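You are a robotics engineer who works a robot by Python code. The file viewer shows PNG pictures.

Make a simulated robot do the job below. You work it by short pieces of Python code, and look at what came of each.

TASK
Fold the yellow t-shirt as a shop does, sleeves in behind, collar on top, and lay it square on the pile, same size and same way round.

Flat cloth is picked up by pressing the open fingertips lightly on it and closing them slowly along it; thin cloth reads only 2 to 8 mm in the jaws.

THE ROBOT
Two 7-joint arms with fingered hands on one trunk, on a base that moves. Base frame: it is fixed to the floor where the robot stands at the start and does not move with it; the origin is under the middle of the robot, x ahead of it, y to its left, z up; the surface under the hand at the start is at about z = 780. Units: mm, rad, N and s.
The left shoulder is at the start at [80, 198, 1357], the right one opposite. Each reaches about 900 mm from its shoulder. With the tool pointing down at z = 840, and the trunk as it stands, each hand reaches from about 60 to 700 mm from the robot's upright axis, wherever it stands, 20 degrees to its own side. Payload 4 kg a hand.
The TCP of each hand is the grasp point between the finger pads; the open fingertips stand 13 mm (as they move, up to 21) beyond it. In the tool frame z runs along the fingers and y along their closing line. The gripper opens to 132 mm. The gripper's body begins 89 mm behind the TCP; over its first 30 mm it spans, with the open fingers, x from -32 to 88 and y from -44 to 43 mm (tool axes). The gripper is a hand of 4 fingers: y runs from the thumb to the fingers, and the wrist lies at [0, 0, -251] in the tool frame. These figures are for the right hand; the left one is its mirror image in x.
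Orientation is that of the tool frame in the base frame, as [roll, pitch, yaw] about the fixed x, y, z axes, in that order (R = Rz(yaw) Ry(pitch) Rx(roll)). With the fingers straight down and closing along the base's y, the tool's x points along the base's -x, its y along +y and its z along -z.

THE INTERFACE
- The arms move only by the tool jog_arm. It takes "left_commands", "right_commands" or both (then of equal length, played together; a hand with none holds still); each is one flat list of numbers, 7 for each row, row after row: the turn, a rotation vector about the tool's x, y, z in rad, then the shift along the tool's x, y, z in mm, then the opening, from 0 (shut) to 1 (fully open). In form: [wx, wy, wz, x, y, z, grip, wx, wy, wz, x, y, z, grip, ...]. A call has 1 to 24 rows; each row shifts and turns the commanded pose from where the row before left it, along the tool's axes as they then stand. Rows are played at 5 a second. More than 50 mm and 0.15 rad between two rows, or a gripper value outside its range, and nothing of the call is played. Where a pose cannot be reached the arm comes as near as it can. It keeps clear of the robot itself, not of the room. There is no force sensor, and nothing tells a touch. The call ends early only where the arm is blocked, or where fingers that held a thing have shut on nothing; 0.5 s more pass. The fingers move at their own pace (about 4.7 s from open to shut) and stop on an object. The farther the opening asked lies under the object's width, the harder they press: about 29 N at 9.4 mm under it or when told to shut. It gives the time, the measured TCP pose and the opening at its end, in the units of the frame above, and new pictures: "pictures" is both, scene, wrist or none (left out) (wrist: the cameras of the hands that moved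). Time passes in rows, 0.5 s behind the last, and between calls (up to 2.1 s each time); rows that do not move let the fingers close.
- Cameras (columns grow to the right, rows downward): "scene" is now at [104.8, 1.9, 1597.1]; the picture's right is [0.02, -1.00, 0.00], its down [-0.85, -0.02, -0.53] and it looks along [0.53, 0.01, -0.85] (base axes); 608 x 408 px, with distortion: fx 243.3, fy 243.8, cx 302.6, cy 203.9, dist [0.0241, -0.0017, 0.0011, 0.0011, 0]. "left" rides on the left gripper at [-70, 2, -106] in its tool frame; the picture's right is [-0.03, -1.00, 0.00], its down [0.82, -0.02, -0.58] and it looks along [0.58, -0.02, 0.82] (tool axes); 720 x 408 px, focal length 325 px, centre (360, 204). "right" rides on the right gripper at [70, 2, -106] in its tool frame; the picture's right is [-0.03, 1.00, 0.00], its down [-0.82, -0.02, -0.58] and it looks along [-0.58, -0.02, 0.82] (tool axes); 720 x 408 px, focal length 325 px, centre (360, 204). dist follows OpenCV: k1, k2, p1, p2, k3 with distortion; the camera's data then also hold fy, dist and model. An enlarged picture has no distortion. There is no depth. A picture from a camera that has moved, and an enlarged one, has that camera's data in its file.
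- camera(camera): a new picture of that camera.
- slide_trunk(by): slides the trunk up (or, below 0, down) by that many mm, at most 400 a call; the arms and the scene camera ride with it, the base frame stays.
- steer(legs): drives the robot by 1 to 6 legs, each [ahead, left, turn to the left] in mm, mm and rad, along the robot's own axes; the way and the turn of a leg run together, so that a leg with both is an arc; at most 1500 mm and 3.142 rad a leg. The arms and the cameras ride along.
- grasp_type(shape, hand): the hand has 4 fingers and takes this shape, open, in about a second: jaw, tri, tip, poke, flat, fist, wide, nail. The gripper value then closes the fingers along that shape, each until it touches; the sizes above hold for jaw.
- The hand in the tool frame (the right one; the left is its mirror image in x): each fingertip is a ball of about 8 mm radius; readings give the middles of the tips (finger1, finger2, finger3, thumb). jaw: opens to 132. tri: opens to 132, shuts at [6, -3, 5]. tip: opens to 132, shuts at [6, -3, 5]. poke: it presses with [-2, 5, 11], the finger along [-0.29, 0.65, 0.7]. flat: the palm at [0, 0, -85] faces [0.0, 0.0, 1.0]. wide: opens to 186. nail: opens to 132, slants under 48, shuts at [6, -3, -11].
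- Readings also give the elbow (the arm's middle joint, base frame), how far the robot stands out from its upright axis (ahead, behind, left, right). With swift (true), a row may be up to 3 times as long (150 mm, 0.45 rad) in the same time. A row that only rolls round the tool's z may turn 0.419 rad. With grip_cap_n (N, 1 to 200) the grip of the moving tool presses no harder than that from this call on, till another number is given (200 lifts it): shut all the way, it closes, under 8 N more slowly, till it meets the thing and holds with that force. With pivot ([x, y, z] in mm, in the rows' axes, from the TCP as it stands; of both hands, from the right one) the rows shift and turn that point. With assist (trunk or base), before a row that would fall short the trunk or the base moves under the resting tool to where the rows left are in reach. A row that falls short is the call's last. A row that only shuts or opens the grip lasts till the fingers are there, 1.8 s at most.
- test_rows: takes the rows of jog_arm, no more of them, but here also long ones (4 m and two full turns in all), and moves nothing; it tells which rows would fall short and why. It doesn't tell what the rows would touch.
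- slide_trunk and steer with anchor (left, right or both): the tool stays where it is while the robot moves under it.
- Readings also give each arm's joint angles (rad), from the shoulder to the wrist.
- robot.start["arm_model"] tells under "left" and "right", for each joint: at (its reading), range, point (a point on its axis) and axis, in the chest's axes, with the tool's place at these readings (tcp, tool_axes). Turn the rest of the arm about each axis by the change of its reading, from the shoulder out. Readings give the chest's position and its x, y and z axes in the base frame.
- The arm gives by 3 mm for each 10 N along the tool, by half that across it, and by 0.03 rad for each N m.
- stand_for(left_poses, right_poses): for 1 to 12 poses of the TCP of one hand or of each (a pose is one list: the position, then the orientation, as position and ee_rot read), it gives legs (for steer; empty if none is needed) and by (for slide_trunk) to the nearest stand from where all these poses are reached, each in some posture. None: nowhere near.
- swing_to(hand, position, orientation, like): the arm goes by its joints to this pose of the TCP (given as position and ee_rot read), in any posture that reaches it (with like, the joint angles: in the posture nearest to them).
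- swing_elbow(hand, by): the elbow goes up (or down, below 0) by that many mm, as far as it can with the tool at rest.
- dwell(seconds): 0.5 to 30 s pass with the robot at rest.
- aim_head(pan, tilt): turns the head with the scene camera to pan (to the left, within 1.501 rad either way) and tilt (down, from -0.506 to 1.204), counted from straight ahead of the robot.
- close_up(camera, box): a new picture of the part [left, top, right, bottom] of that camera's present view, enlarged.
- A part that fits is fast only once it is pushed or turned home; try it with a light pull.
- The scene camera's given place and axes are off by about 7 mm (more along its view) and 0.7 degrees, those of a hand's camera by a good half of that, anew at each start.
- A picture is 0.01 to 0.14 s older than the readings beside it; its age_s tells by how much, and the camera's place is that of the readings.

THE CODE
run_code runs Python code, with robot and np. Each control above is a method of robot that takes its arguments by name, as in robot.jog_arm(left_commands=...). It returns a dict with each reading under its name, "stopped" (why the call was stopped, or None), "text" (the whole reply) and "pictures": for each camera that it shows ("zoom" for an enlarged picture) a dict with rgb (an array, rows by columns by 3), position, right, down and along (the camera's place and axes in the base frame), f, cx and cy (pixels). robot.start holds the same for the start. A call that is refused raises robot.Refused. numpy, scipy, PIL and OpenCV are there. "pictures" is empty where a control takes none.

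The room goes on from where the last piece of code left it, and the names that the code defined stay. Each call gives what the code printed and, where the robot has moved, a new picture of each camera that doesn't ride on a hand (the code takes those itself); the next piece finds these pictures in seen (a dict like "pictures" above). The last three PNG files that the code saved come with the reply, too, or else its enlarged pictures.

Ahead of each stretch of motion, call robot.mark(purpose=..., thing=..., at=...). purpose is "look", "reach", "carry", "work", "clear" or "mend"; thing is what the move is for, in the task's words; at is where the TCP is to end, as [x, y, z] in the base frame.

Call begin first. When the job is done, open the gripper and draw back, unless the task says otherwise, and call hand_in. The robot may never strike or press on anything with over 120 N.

Request:
begin()

```text
The code runs in /workdir/runs/start0.
t: 0.0
left_position: [356.4, 154.4, 978.9]
left_ee_rot: [3.142, 0.0, 3.142]
left_opening: 131.9
left_shape: jaw
left_fingertips: [[-18.1, 73.5, 5.3], [17.5, 73.8, 4.9], [17.8, -74.0, 4.9], [-18.3, -74.4, 4.7]]
left_joint angles: [-0.155, -0.958, 1.543, 1.403, 2.053, 2.63, -2.505]
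left_elbow: [65.0, 200.0, 1140.0]
right_position: [375.7, -98.5, 1009.9]
right_ee_rot: [3.142, 0.0, 3.14]
right_opening: 131.9
right_shape: jaw
right_fingertips: [[18.3, 74.3, 4.6], [-18.7, 74.5, 4.9], [-18.5, -73.3, 5.0], [18.0, -73.8, 5.2]]
right_joint angles: [-0.325, -0.805, 1.607, 1.258, 1.845, 2.861, 0.602]
right_elbow: [103.0, -190.0, 1150.0]
trunk travel left (down, up): [-767.0, 73.0]
robot x, y, heading: [-2.3, -0.2, 0.003]
stands out: [450.0, 280.0, 280.0, 310.0]
chest position: [1.2, 0.1, 1357.1]
chest axes: [[1.0, 0.0, -0.0009], [0.0, 1.0, -0.0001], [0.0009, 0.0001, 1.0]]
head pan, tilt: [0.024, 1.011]
at 0 s; pictures: scene
```

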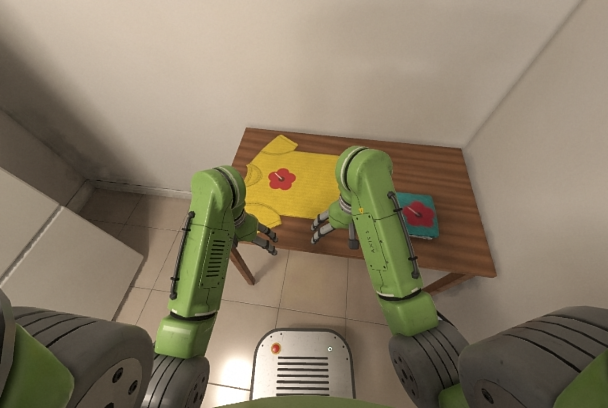

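```python
import json
print({k:(v if k not in('pictures',) else list(v.keys())) for k,v in robot.start.items() if k!='text'})
from PIL import Image
r=robot.close_up(camera='scene',box=[210,110,510,310])
z=r['pictures']['zoom']; print({k:v for k,v in z.items() if k!='rgb'}, z['rgb'].shape)
Image.fromarray(z['rgb']).save('z0.png')
for c in ['left','right']:
    r=robot.camera(camera=c); p=r['pictures'][c]; Image.fromarray(p['rgb']).save(c+'.png'); print({k:v for k,v in p.items() if k!='rgb'})
```

```text
{'stopped': None, 't': 0.0, 'left_position': [356.4, 154.4, 978.9], 'left_ee_rot': [3.142, 0.0, 3.142], 'left_opening': 131.9, 'left_shape': 'jaw', 'left_fingertips': [[-18.1, 73.5, 5.3], [17.5, 73.8, 4.9], [17.8, -74.0, 4.9], [-18.3, -74.4, 4.7]], 'left_joint angles': [-0.155, -0.958, 1.543, 1.403, 2.053, 2.63, -2.505], 'left_elbow': [65.0, 200.0, 1140.0], 'right_position': [375.7, -98.5, 1009.9], 'right_ee_rot': [3.142, 0.0, 3.14], 'right_opening': 131.9, 'right_shape': 'jaw', 'right_fingertips': [[18.3, 74.3, 4.6], [-18.7, 74.5, 4.9], [-18.5, -73.3, 5.0], [18.0, -73.8, 5.2]], 'right_joint angles': [-0.325, -0.805, 1.607, 1.258, 1.845, 2.861, 0.602], 'right_elbow': [103.0, -190.0, 1150.0], 'trunk travel left (down, up)': [-767.0, 73.0], 'robot x, y, heading': [-2.3, -0.2, 0.003], 'stands out': [450.0, 280.0, 280.0, 310.0], 'chest position': [1.2, 0.1, 1357.1], 'chest axes': [[1.0, 0.0, -0.0009], [0.0, 1.0, -0.0001], [0.0009, 0.0001, 1.0]], 'head pan, tilt': [0.024, 1.011], 'pictures': ['scene', 'right', 'left'], 'arm_model': {'left': {'at': [-0.15551, -0.95853, 1.54235, 1.4029, 2.05233, 2.63021, -2.50367], 'range': [[-1.8675, 1.8675], [-1.15192, 2.16421], [-0.45379, 1.65806], [0.03491, 2.56563], [-2.86234, 2.86234], [-2.86234, 2.86234], [-3.00197, 3.00197]], 'point': [[78.7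, 197.4, 100.3], [78.8, 197.4, 0.2], [-56.9, 218.7, -96.4], [64.3, 199.7, -216.6], [166.9, 183.6, -210.0], [354.4, 154.2, -126.0], [354.5, 154.2, -196.0]], 'axis': [[-0.0009, -0.0001, 1.0], [-0.1549, -0.9879, -0.0002], [-0.1549, -0.9879, -0.0002], [-0.1549, -0.9879, -0.0002], [-0.9034, 0.1417, -0.4048], [-0.6967, 0.5151, 0.4994], [-0.0012, 0.0, 1.0]], 'slides': [False, False, False, False, False, False, False], 'tcp': [354.7, 154.2, -377.3], 'tool_axes': [[-1.0, -0.0008, -0.0012], [-0.0008, 1.0, 0.0], [0.0012, 0.0, -1.0]]}, 'right': {'at': [-0.32428, -0.80495, 1.60745, 1.25786, 1.84551, 2.86112, 0.60127], 'range': [[-1.8675, 1.8675], [-1.15192, 2.16421], [-0.45379, 1.65806], [0.03491, 2.56563], [-2.86234, 2.86234], [-2.86234, 2.86234], [-3.00197, 3.00197]], 'point': [[78.7, -197.7, 100.2], [78.8, -197.7, 0.2], [-35.9, -236.2, -116.3], [102.4, -189.8, -207.0], [200.2, -156.9, -192.8], [373.6, -98.6, -95.0], [373.7, -98.6, -165.0]], 'axis': [[0.0009, 0.0001, -1.0], [0.3186, -0.9479, 0.0002], [0.3186, -0.9479, 0.0002], [0.3186, -0.9479, 0.0002], [0.8361, 0.2811, 0.4711], [0.7156, 0.4882, -0.4996], [0.001, -0.0004, -1.0]], 'slides': [False, False, False, False, False, False, False], 'tcp': [373.9, -98.7, -346.4], 'tool_axes': [[-1.0, 0.0021, -0.001], [0.0021, 1.0, -0.0004], [0.001, -0.0004, -1.0]]}}}
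{'position': array([ 104.8,    1.9, 1597.1]), 'right': array([ 2.480e-02, -9.997e-01,  1.000e-04]), 'down': array([-0.8474, -0.021 , -0.5306]), 'along': array([ 0.5304,  0.0131, -0.8476]), 'f': 499.9, 'cx': 189.7, 'cy': 192.7, 'age_s': 0.125} (410, 608, 3)
{'position': array([ 425.9,  156.6, 1085.4]), 'right': array([ 2.700e-02, -9.997e-01, -5.000e-04]), 'down': array([-0.8152, -0.0223,  0.5788]), 'along': array([-0.5786, -0.0153, -0.8155]), 'f': 325.2, 'cx': 360.0, 'cy': 204.0, 'age_s': 0.104}
{'position': array([ 306.4,  -96.7, 1116.7]), 'right': array([ 0.0264,  0.9996, -0.    ]), 'down': array([ 0.817 , -0.0215,  0.5764]), 'along': array([ 0.5761, -0.0152, -0.8172]), 'f': 325.2, 'cx': 360.0, 'cy': 204.0, 'age_s': 0.124}
at 0 s; pictures: z0.png, left.png, right.png
```

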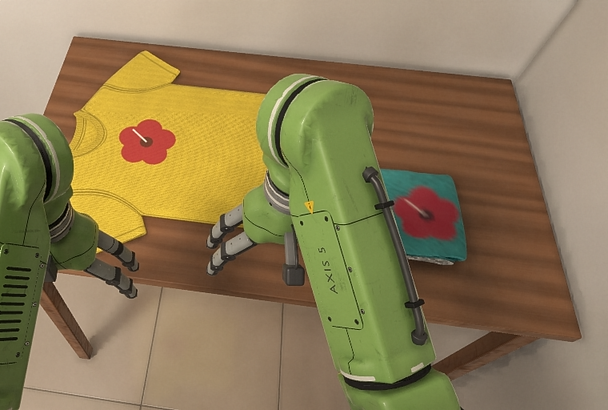

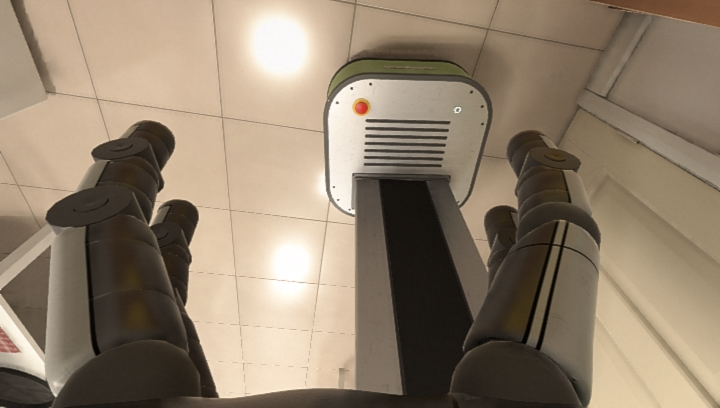

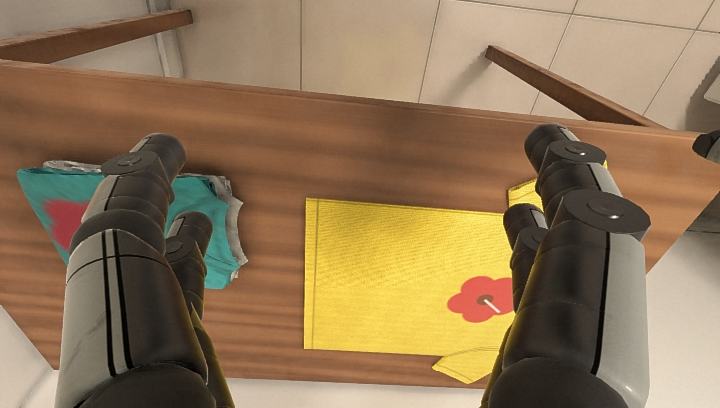

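```python
import cv2
def save(p,name,s=1):
    im=Image.fromarray(p['rgb'])
    if s!=1: im=im.resize((int(im.width*s),int(im.height*s)),Image.LANCZOS)
    im.save(name)
def zoom(cam,box,name=None,s=1):
    z=robot.close_up(camera=cam,box=box)['pictures']['zoom']
    if name: save(z,name,s)
    return z
def ray(p,u,v):
    if 'dist' in p and p.get('dist') is not None and np.any(np.array(p['dist'])!=0):
        K=np.array([[p['f'],0,p['cx']],[0,p.get('fy',p['f']),p['cy']],[0,0,1]])
        x,y=cv2.undistortPoints(np.array([[[u,v]]],float),K,np.array(p['dist'],float))[0,0]
    else:
        x=(u-p['cx'])/p['f']; y=(v-p['cy'])/p.get('fy',p['f'])
    return np.array(p['right'])*x+np.array(p['down'])*y+np.array(p['along'])
def hit(p,u,v,z=780):
    d=ray(p,u,v); o=np.array(p['position']); return o+d*(z-o[2])/d[2]
def proj(p,P):
    P=np.asarray(P,float); d=P-np.array(p['position'])
    x=d@np.array(p['right']); y=d@np.array(p['down']); w=d@np.array(p['along'])
    x=x/w;y=y/w
    if p.get('dist') is not None:
        k1,k2,p1,p2,k3=p['dist']; r2=x*x+y*y; c=1+k1*r2+k2*r2*r2+k3*r2**3
        x,y=x*c+2*p1*x*y+p2*(r2+2*x*x), y*c+p1*(r2+2*y*y)+2*p2*x*y
    return np.stack([x*p['f']+p['cx'],y*p.get('fy',p['f'])+p['cy']],-1)
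print({k:v for k,v in robot.start['pictures']['scene'].items() if k!='rgb'})
zs1=zoom('scene',[230,125,360,235],'a.png',2)
zs2=zoom('scene',[380,180,460,250],'b.png',2)
zr1=zoom('right',[0,130,270,320],'c.png',2)
print(zs1['rgb'].shape,zs2['rgb'].shape,zr1['rgb'].shape)
```

```text
{'position': array([ 104.8,    1.9, 1597.1]), 'right': array([ 2.480e-02, -9.997e-01,  1.000e-04]), 'down': array([-0.8474, -0.021 , -0.5306]), 'along': array([ 0.5304,  0.0131, -0.8476]), 'f': 243.3, 'cx': 302.6, 'cy': 203.9, 'fy': 243.8, 'dist': array([ 0.0241, -0.0017,  0.0011,  0.0011,  0.    ]), 'model': 'radial', 'age_s': 0.125}
(410, 608, 3) (410, 608, 3) (408, 720, 3)
at 0 s; pictures: a.png, b.png, c.png
```

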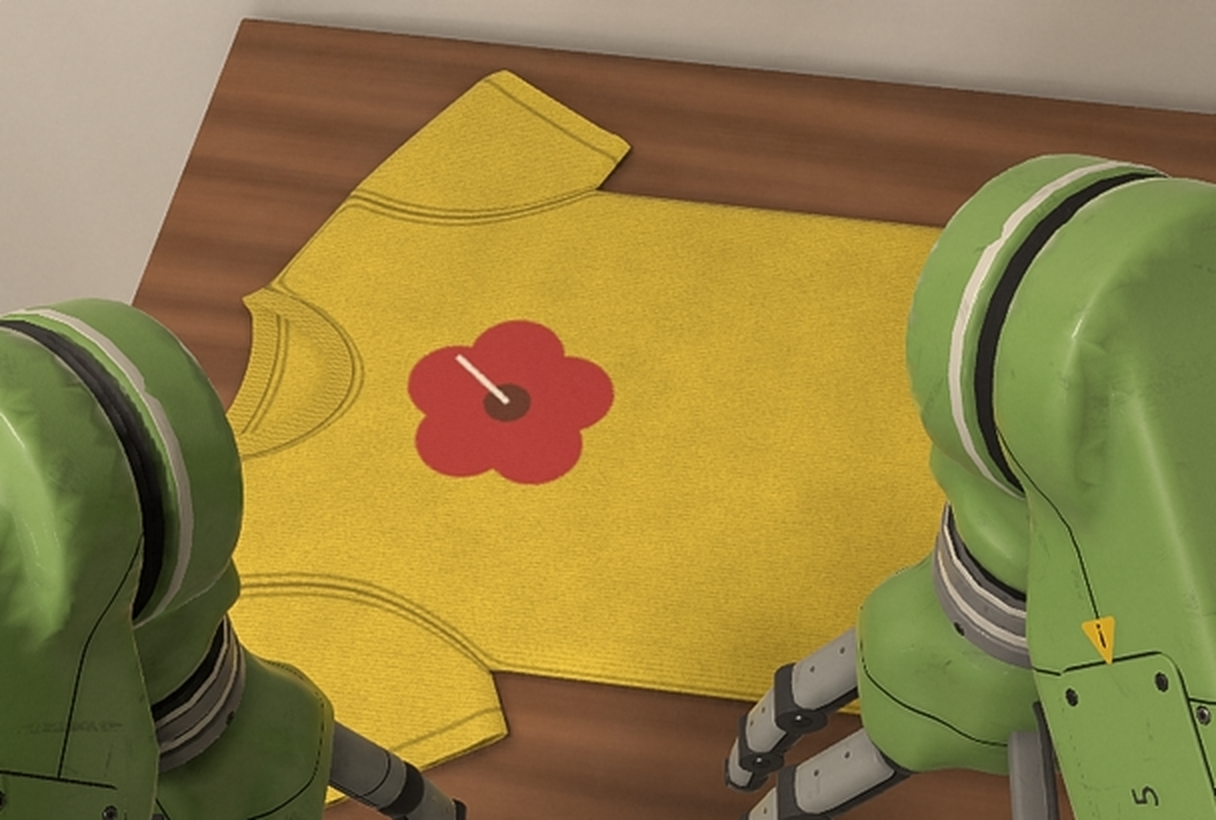

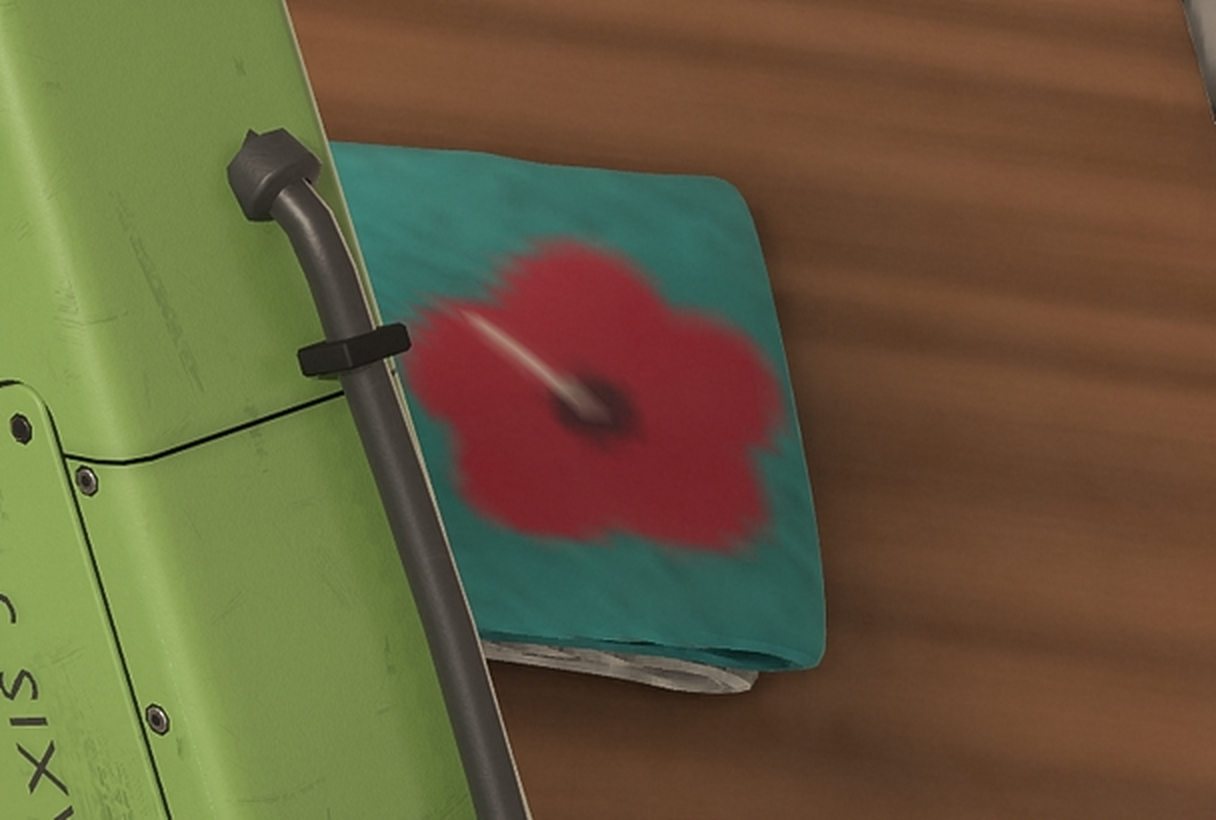

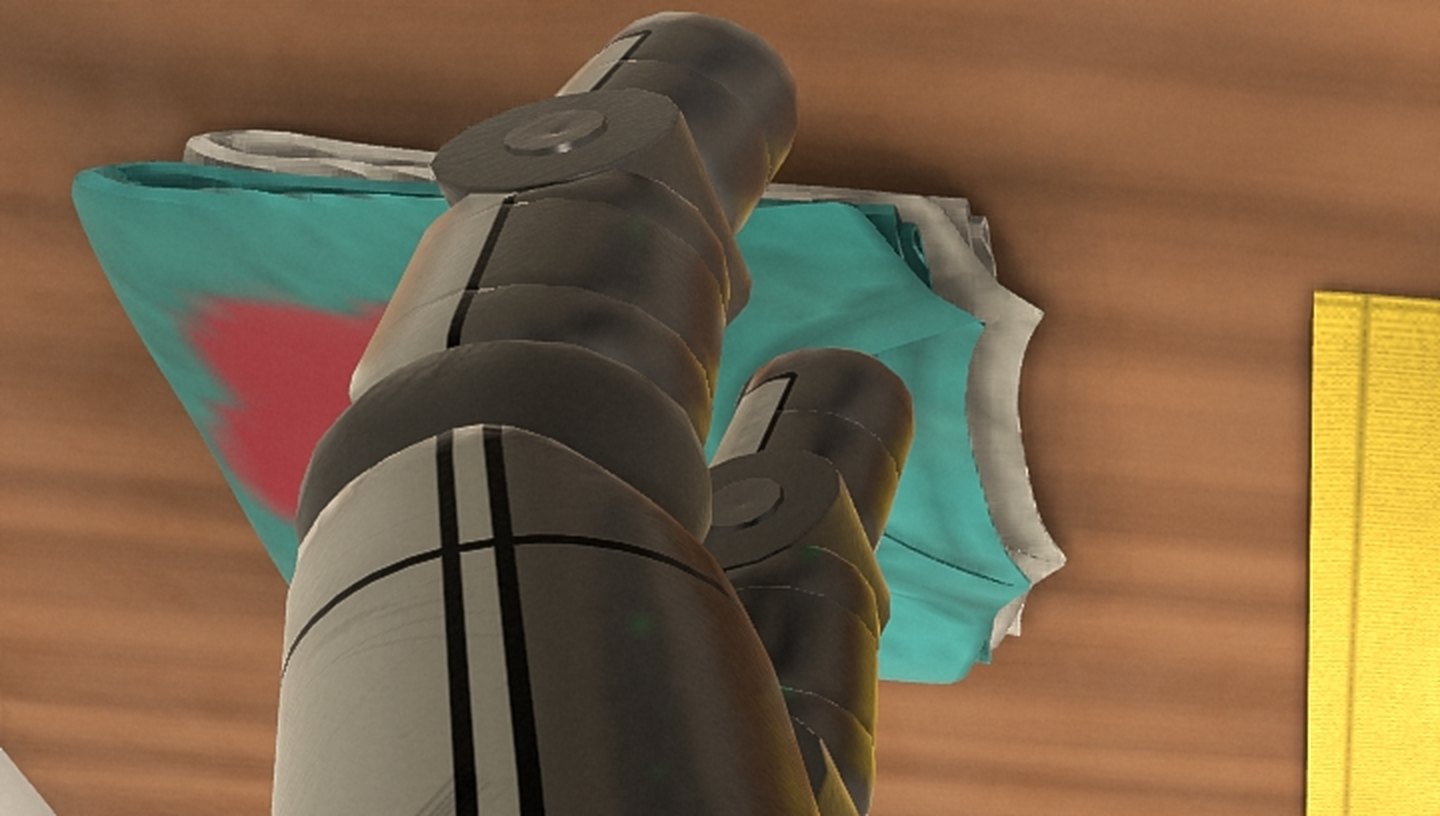

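```python
def tri(ps,uvs):
    A=np.zeros((3,3));b=np.zeros(3)
    for p,uv in zip(ps,uvs):
        d=ray(p,*uv); d/=np.linalg.norm(d); M=np.eye(3)-np.outer(d,d); A+=M; b+=M@np.array(p['position'])
    X=np.linalg.solve(A,b)
    return X,[np.round(proj(p,X)-np.array(uv),1) for p,uv in zip(ps,uvs)]
S0=robot.camera(camera='scene')['pictures']['scene']
R0=robot.camera(camera='right')['pictures']['right']
def topview(p,z=780,xr=(380,1000),yr=(-750,400),s=1.0,grid=True):
    ys=np.arange(yr[1],yr[0],-1/s); xs=np.arange(xr[1],xr[0],-1/s)
    Y,X=np.meshgrid(ys,xs)
    P=np.stack([X,Y,np.full_like(X,z)],-1)
    uv=proj(p,P).astype(np.float32)
    w=(P-np.array(p['position']))@np.array(p['along'])
    uv[w<=1]=-1
    im=cv2.remap(p['rgb'],uv[...,0],uv[...,1],cv2.INTER_CUBIC)
    im=np.ascontiguousarray(im)
    if grid:
        ov=im.copy()
        for x in range(int(np.ceil(xr[0]/50)*50),xr[1]+1,50):
            r_=int((xr[1]-x)*s); cv2.line(ov,(0,r_),(im.shape[1],r_),(255,255,255) if x%100==0 else (160,160,160),1)
        for y in range(int(np.ceil(yr[0]/50)*50),yr[1]+1,50):
            c=int((yr[1]-y)*s); cv2.line(ov,(c,0),(c,im.shape[0]),(255,255,255) if y%100==0 else (160,160,160),1)
        im=cv2.addWeighted(ov,0.35,im,0.65,0)
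        for x in range(int(np.ceil(xr[0]/100)*100),xr[1]+1,100):
            cv2.putText(im,str(x),(2,int((xr[1]-x)*s)-2),cv2.FONT_HERSHEY_SIMPLEX,0.45,(0,255,255),1)
        for y in range(int(np.ceil(yr[0]/100)*100),yr[1]+1,100):
            cv2.putText(im,str(y),(int((yr[1]-y)*s)+2,12),cv2.FONT_HERSHEY_SIMPLEX,0.45,(0,255,255),1)
    return im
zall=zoom('scene',[210,110,510,310])
Image.fromarray(topview(zall)).save('a.png')
Image.fromarray(topview(R0)).save('b.png')
# triangulate: flower centre, far sleeve corners
print(tri([zs1,R0],[(506/2,401/2),(486,301)]))
print(tri([zs1,R0],[(631/2,147/2),(432,368)]))
print(tri([zs1,R0],[(503/2,70/2),(467,383)]))
print(tri([zs1,R0],[(508/2,735/2),(508,189)]))
print(tri([zs2,zr1],[(820/2,662/2),(76/2,180/2)]))
```

```text
(array([756.30579536, 106.45283415, 762.6353848 ]), [array([ 3.1, -3.1]), array([ 2.2, -2.1])])
(array([955.30778515,  37.78845838, 769.55215388]), [array([ 5.2, -2.5]), array([ 3.2, -1.7])])
(array([1035.68882199,  124.63635391,  759.88085787]), [array([ 5.7, -3.3]), array([ 3.4, -2.1])])
(array([542.7031424 ,  94.151237  , 751.52315436]), [array([ 0.5, -1.5]), array([ 0.4, -1.2])])
(array([ 464.97265735, -453.24884347,  824.84726935]), [array([0.6, 3.7]), array([1.6, 4.3])])
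at 0 s; pictures: a.png, b.png
```

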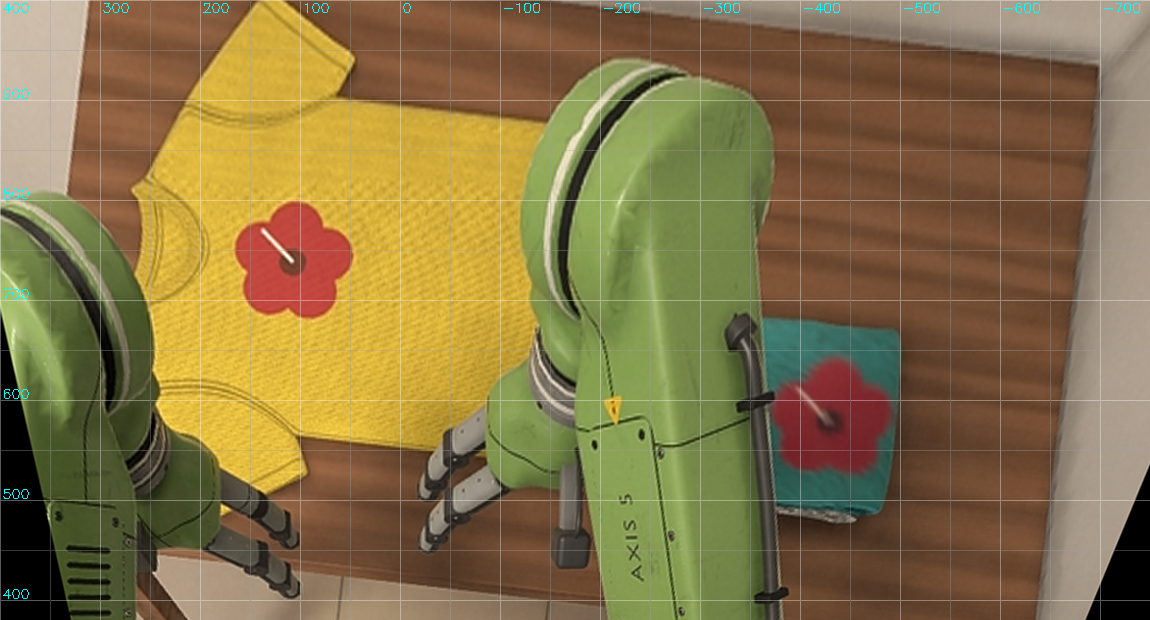

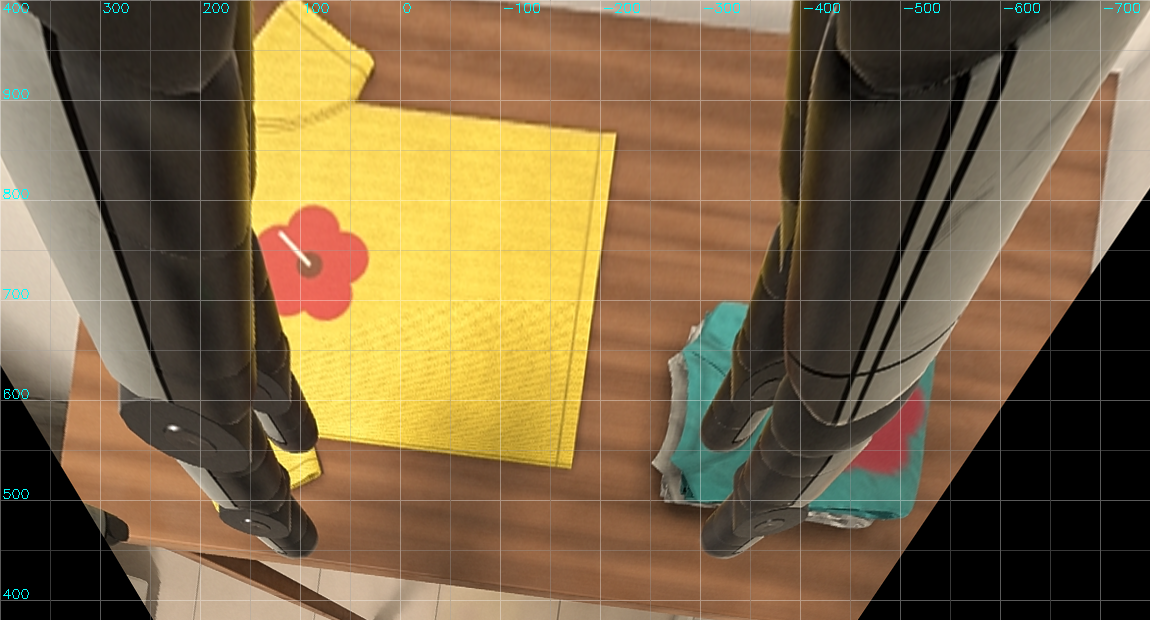

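```python
z1=zoom('right',[280,175,400,243],'a.png',1.5)
z2=zoom('right',[480,160,600,228],'b.png',1.5)
z3=zoom('scene',[240,140,300,190],'c.png',1.5)
```

```text
at 0 s; pictures: a.png, b.png, c.png
```

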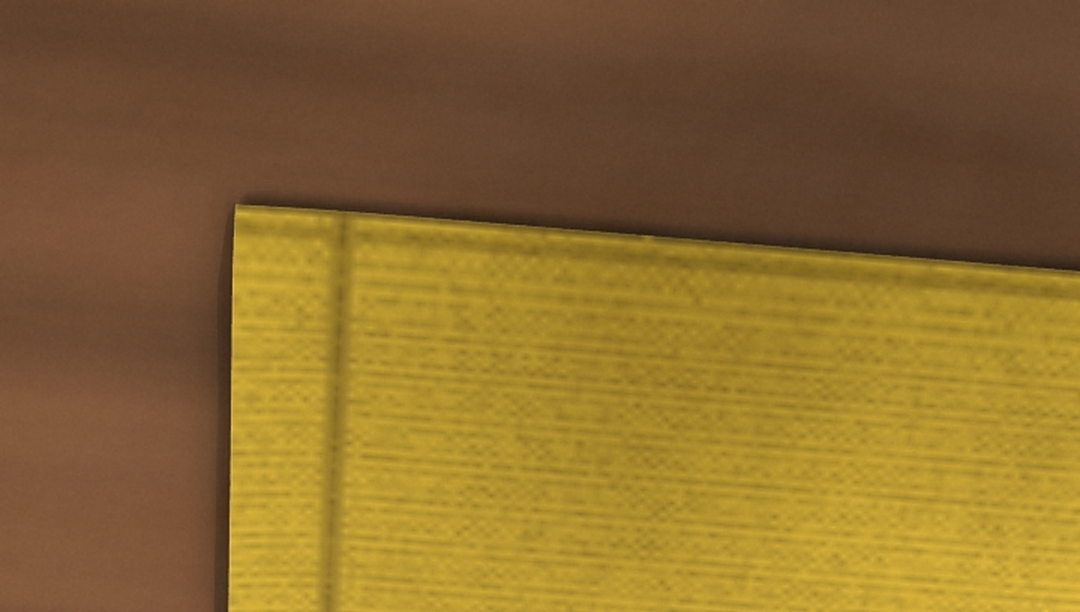

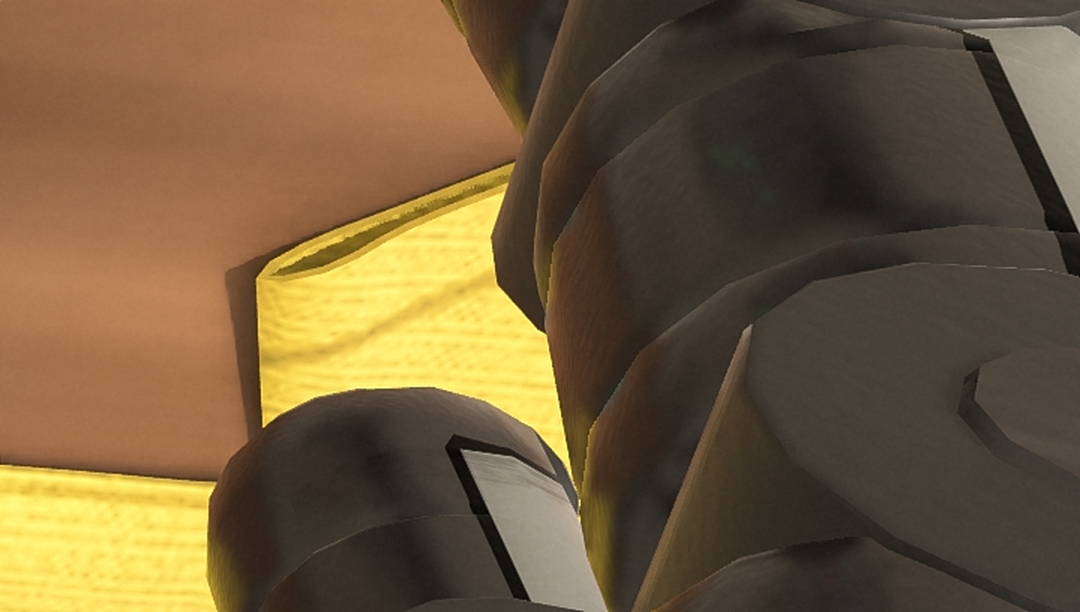

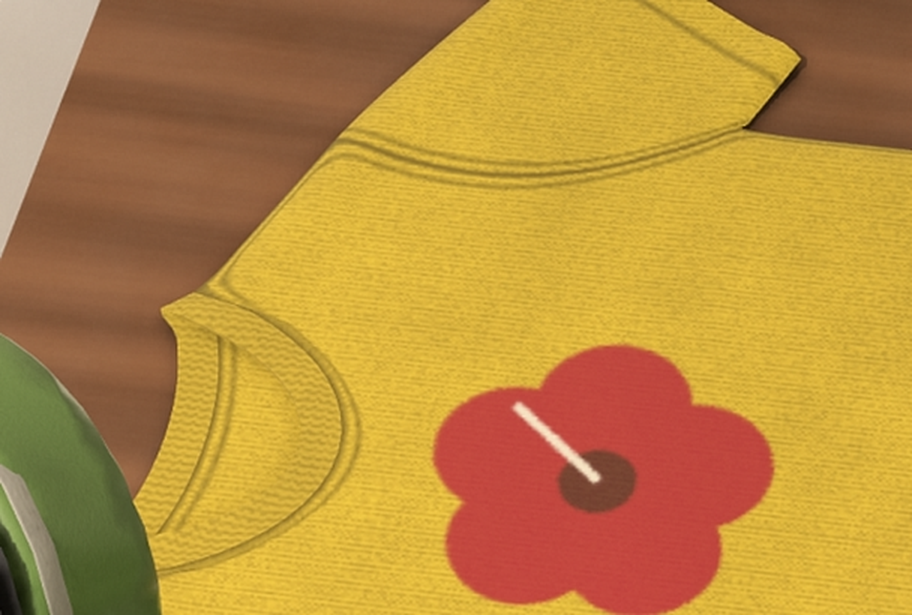

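```python
from scipy.spatial.transform import Rotation as Rot
def Rm(e): return Rot.from_euler('xyz',e).as_matrix()
last=dict(robot.start)
def tips(r,h):
    return np.array(r[h+'_position'])+np.array(r[h+'_fingertips'])@Rm(r[h+'_ee_rot']).T
def mark_pts(p,pts,s=2,rad=8):
    im=cv2.resize(p['rgb'],None,fx=s,fy=s,interpolation=cv2.INTER_CUBIC)
    for P in pts:
        uv=(proj(p,P)+0.5)*s-0.5; w=(np.array(P)-p['position'])@p['along']
        if w>1 and np.all(np.abs(uv)<1e4):
            cv2.circle(im,tuple(int(round(x)) for x in uv),max(2,int(rad*p['f']/w*s)),(0,255,255),1)
    return im
za=zoom('scene',[245,210,345,270])
T=np.vstack([tips(last,'left'),tips(last,'right')])
Image.fromarray(mark_pts(za,T)).save('a.png')
Image.fromarray(mark_pts(R0,tips(last,'right'))).save('b.png')
L0=robot.camera(camera='left')['pictures']['left']
Image.fromarray(mark_pts(L0,tips(last,'left'))).save('c.png')
print(T, proj(za,T)*2)
```

```text
[[ 374.47005942  227.90520184  973.57006048]
 [ 338.8699401   228.1908632   973.96993824]
 [ 338.63014592   80.39076552  974.03014404]
 [ 374.73030583   80.00555226  974.23030696]
 [ 357.51835433  -24.17282864 1005.26973454]
 [ 394.51862574  -24.03187927 1004.9696531 ]
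 [ 394.08323184 -171.83140176 1004.92985891]
 [ 357.58248168 -172.27335072 1004.7300626 ]] [[-262.49002593  400.71646638]
 [-296.01619983  548.66088356]
 [ 370.77888939  565.37883179]
 [ 385.73144076  413.39193397]
 [ 851.0611652   440.36435288]
 [ 850.00679052  285.12499378]
 [1520.576011    301.99327405]
 [1543.24245735  457.05120445]]
at 0 s; pictures: a.png, b.png, c.png
```

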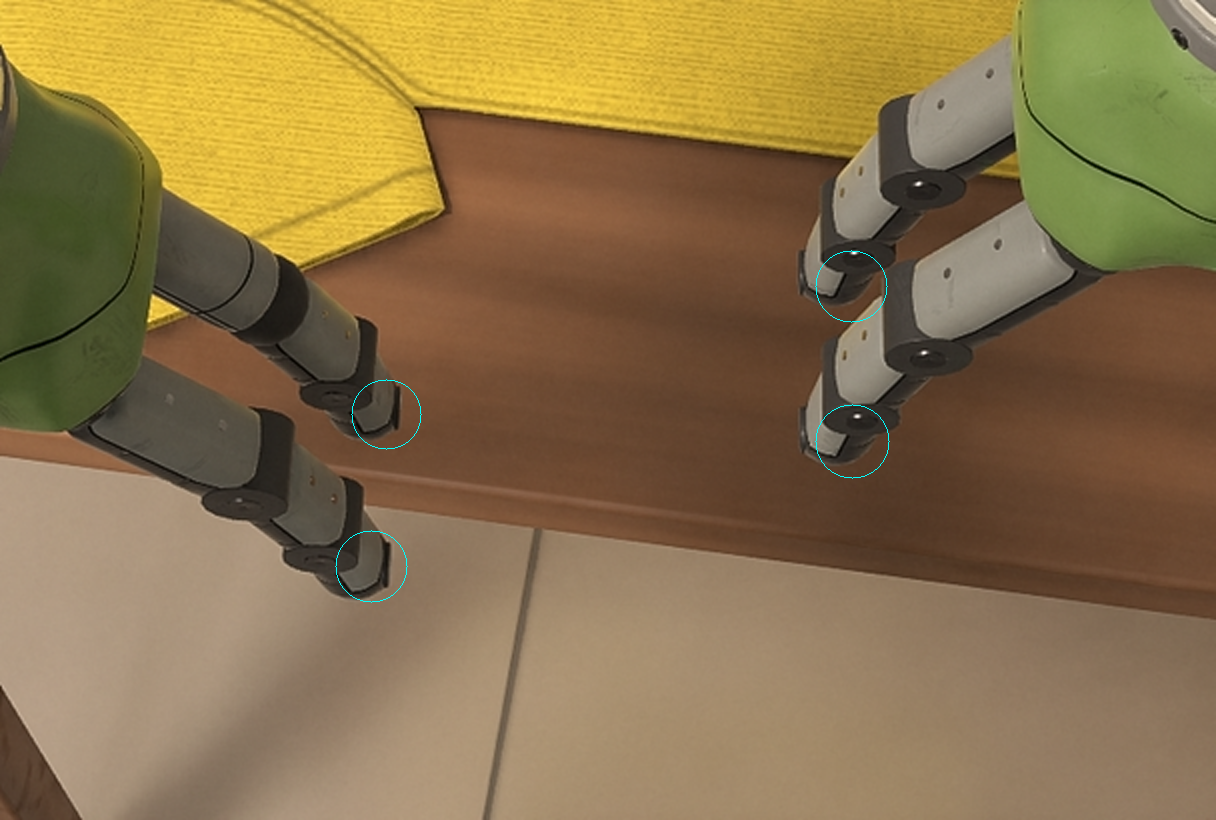

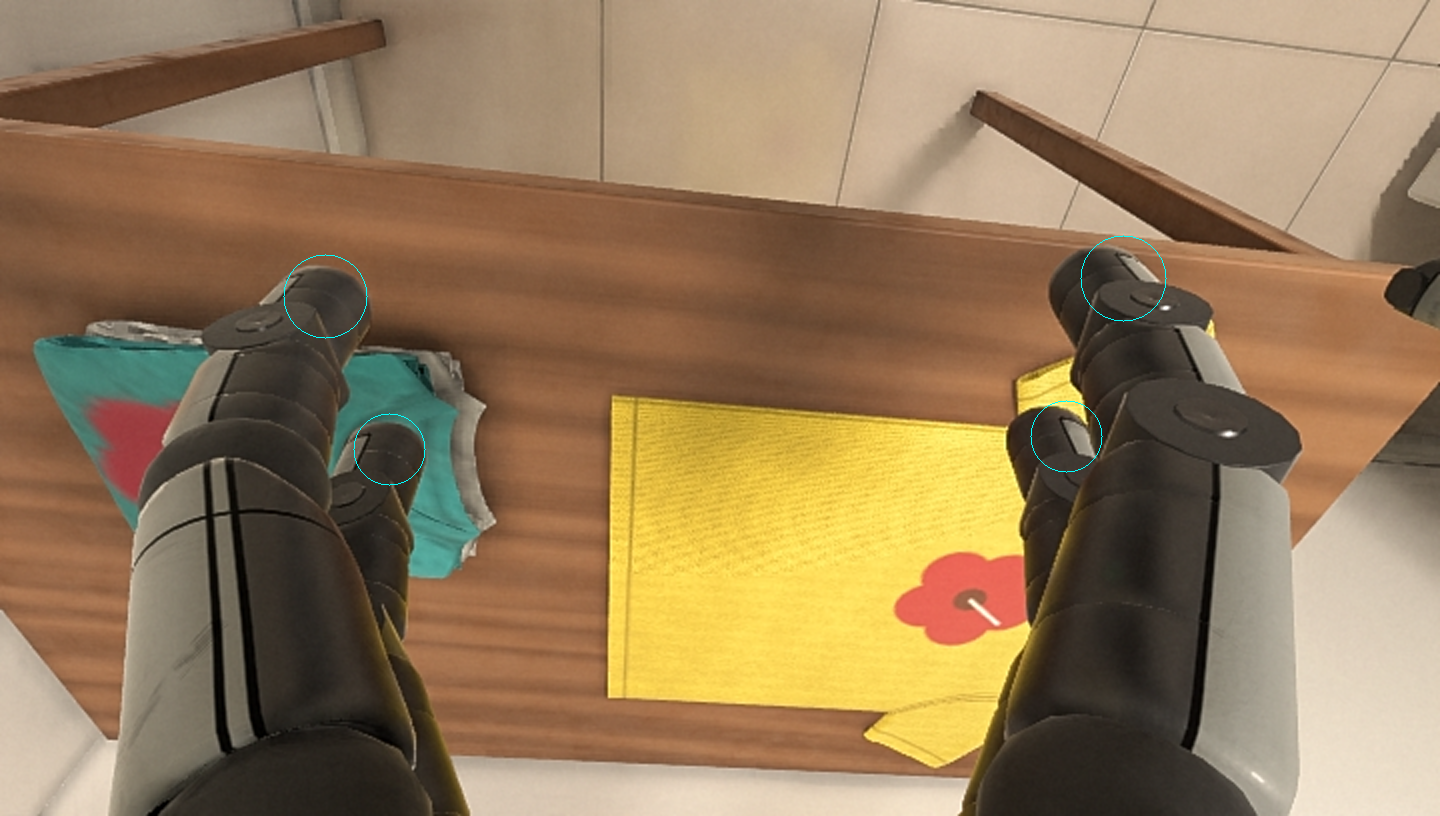

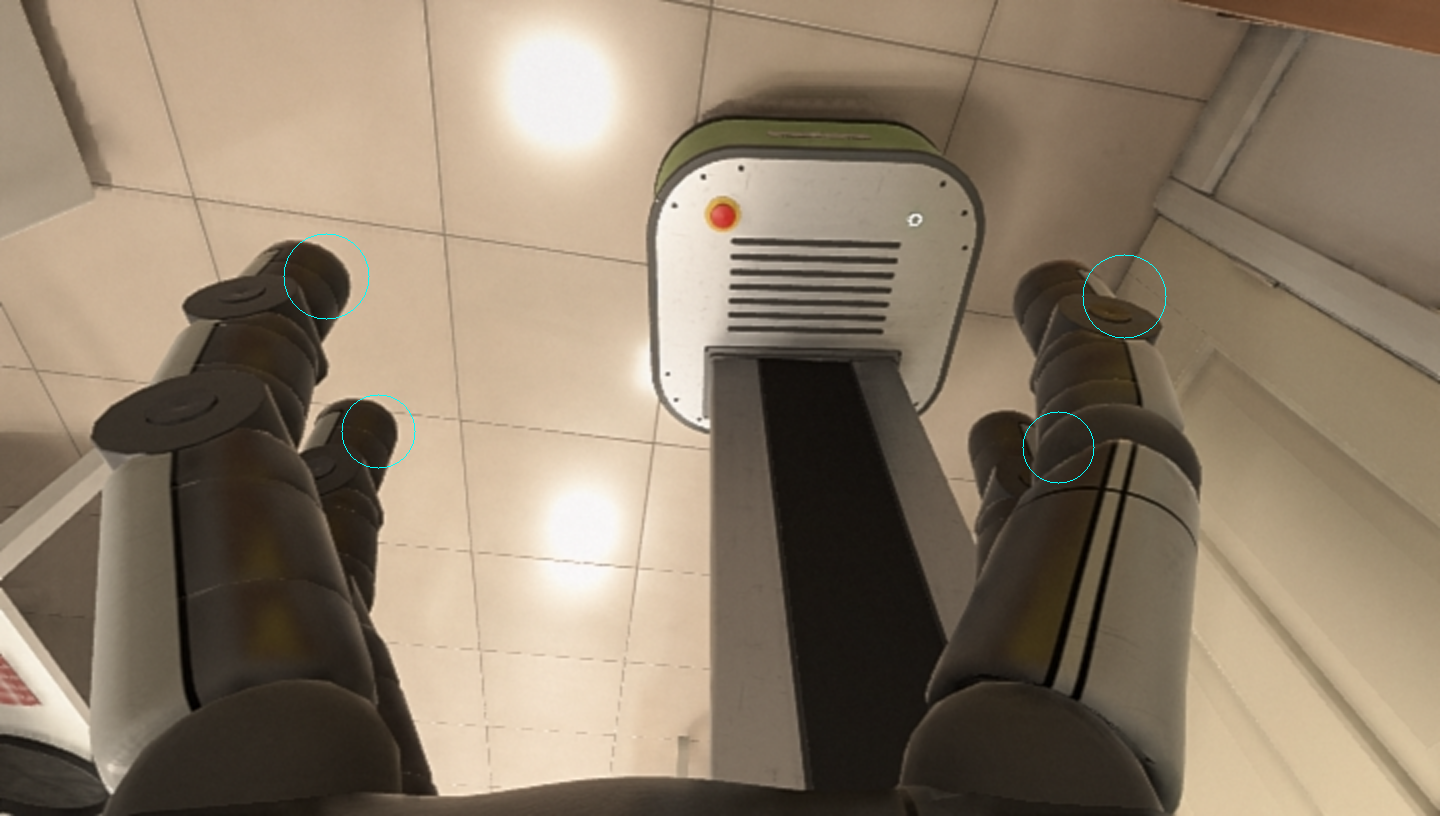

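```python
from scipy.optimize import least_squares
AM=robot.start['arm_model']
def fk(h,q,full=False):
    m=AM[h]; R=np.eye(3); t=np.zeros(3); pts=[]
    for i in range(7):
        a=np.array(m['axis'][i]); a=a/np.linalg.norm(a); p=np.array(m['point'][i])
        pts.append(R@p+t)
        Ri=Rot.from_rotvec(a*(q[i]-m['at'][i])).as_matrix()
        t=R@(p-Ri@p)+t; R=R@Ri
    P=R@np.array(m['tcp'])+t; Rt=R@np.array(m['tool_axes']).T
    return (P,Rt,np.array(pts)) if full else (P,Rt)
def ik(h,P,R,q0=None,w=0.5):
    m=AM[h]; rg=np.array(m['range']); q0=np.array(m['at'] if q0 is None else q0)
    q0=np.clip(q0,rg[:,0]+1e-3,rg[:,1]-1e-3)
    def f(q):
        p,r=fk(h,q); return np.r_[p-P,200*Rot.from_matrix(R.T@r).as_rotvec(),w*(q-q0)]
    s=least_squares(f,q0,bounds=(rg[:,0],rg[:,1]))
    return s.x,np.linalg.norm(s.fun[:6])
def Rz(a): return Rot.from_euler('z',a).as_matrix()
def Rx(a): return Rot.from_euler('x',a).as_matrix()
def Ry(a): return Rot.from_euler('y',a).as_matrix()
RD=np.diag([-1.,1,-1])
print('legs',hit(R0,985/2,97/2,0),hit(R0,383/2,32/2,0))
print('table corners',hit(S0,247,127),hit(S0,461,148),hit(S0,497,276))
np.set_printoptions(precision=2,suppress=True,linewidth=160)
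# op 1 in the robot's own axes (chest at z=1357)
for cz in (1357,1420):
  print('chest',cz)
  for h,sy in(('left',1),('right',-1)):
    q=None
    for (x,z,tilt) in [(510,800,0),(480,950,0.2),(420,1180,0.5),(420,1180,0.0),(590,980,0.3),(500,890,.5),(410,800,0.7)]:
        R=Ry(-tilt)@Rz(np.pi/2)@RD
        q,e=ik(h,np.array([x,sy*178,z-cz]),R,q)
        print(h,x,z,tilt,q,round(e,1),fk(h,q,True)[2][3]+[0,0,cz])
```

```text
legs [506.88176408 314.45308349   0.        ] [ 393.86742044 -602.14363861    0.        ]
table corners [1055.11325831  299.39049341  780.        ] [ 935.15389566 -700.44401913  780.        ] [ 353.21867555 -631.89354765  780.        ]
chest 1357
left 510 800 0 [-0.04 -0.04  0.7   0.94  2.51  1.95 -0.59] 0.0 [ 204.24  191.77 1079.06]
left 480 950 0.2 [-0.06 -0.45  1.13  1.33  2.3   2.28 -0.78] 0.0 [ 139.15  194.08 1098.55]
left 420 1180 0.5 [-0.09 -0.83  1.66  1.75  1.8   2.86 -1.24] 4.6 [ 103.06  195.28 1156.83]
left 420 1180 0.0 [-0.06 -0.79  1.66  1.57  1.84  2.86 -1.24] 88.8 [ 110.76  195.59 1157.91]
left 590 980 0.3 [-0.04 -0.04  0.95  1.12  2.38  2.16 -0.71] 0.0 [ 227.2   190.83 1115.05]
left 500 890 0.5 [-0.06 -0.5   0.77  1.6   2.62  1.63 -0.42] 0.0 [  77.48  197.5  1057.27]
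left 410 800 0.7 [-0.11 -0.77  0.49  1.73  2.8   0.88 -0.07] 0.0 [ -48.47  212.02 1065.17]
right 510 800 0 [-0.05 -0.1   0.89  0.75  2.55  1.86 -0.55] 0.0 [ 206.48 -191.86 1097.49]
right 480 950 0.2 [-0.06 -0.56  1.33  1.17  2.37  2.17 -0.7 ] 0.0 [ 133.11 -194.64 1119.02]
right 420 1180 0.5 [-0.09 -0.83  1.66  1.75  1.8   2.86 -1.24] 4.6 [ 103.03 -195.53 1156.83]
right 420 1180 0.0 [-0.06 -0.79  1.66  1.57  1.84  2.86 -1.24] 88.9 [ 110.73 -195.85 1157.91]
right 590 980 0.3 [-0.04 -0.04  0.95  1.13  2.38  2.16 -0.71] 0.0 [ 227.22 -191.   1115.05]
right 500 890 0.5 [-0.07 -0.5   0.77  1.6   2.62  1.63 -0.42] 0.0 [  77.49 -197.77 1057.24]
right 410 800 0.7 [-0.12 -0.77  0.49  1.73  2.8   0.88 -0.06] 0.0 [ -48.48 -212.5  1065.13]
chest 1420
left 510 800 0 [-0.04  0.06  0.55  0.8   2.63  1.69 -0.47] 0.0 [ 214.83  191.3  1135.84]
left 480 950 0.2 [-0.06 -0.42  0.97  1.31  2.44  2.05 -0.63] 0.0 [ 127.93  194.7  1142.64]
left 420 1180 0.5 [-0.09 -0.94  1.53  1.8   2.17  2.43 -0.87] 0.0 [  66.24  198.52 1201.52]
left 420 1180 0.0 [-0.06 -0.76  1.66  1.39  1.84  2.86 -1.24] 54.5 [ 116.06  195.29 1221.84]
left 590 980 0.3 [-0.04 -0.08  0.91  1.04  2.52  1.9  -0.57] 0.0 [ 213.53  191.43 1165.85]
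left 500 890 0.5 [-0.06 -0.51  0.75  1.41  2.72  1.37 -0.32] 0.0 [  72.97  197.8  1119.23]
left 410 800 0.7 [-0.11 -0.71  0.49  1.47  2.84  0.66  0.04] 0.0 [ -29.31  209.83 1120.52]
right 510 800 0 [-0.05  0.02  0.68  0.66  2.65  1.64 -0.45] 0.0 [ 218.48 -191.31 1147.72]
right 480 950 0.2 [-0.06 -0.5   1.13  1.19  2.48  1.97 -0.59] 0.0 [ 125.65 -195.06 1157.79]
right 420 1180 0.5 [-0.09 -1.02  1.6   1.77  2.22  2.35 -0.81] 0.0 [  58.17 -199.53 1211.53]
right 420 1180 0.0 [-0.06 -0.76  1.66  1.39  1.84  2.86 -1.24] 54.6 [ 116.04 -195.54 1221.84]
right 590 980 0.3 [-0.04 -0.08  0.91  1.04  2.52  1.9  -0.57] 0.0 [ 213.54 -191.62 1165.84]
right 500 890 0.5 [-0.07 -0.51  0.75  1.41  2.72  1.37 -0.32] 0.0 [  72.95 -198.06 1119.19]
right 410 800 0.7 [-0.12 -0.71  0.49  1.47  2.83  0.66  0.04] 0.0 [ -29.35 -210.28 1120.48]
at 0 s; pictures: none, as the robot has not moved
```

```python
Image.fromarray(topview(S0,z=0,xr=(-300,1200),yr=(-1300,1000),s=0.5)).save('a.png')
Image.fromarray(topview(L0,z=0,xr=(-1200,600),yr=(-1300,1000),s=0.5)).save('b.png')
Image.fromarray(topview(R0,z=0,xr=(-300,1200),yr=(-1300,1000),s=0.5)).save('c.png')
```

```text
at 0 s; pictures: a.png, b.png, c.png
```

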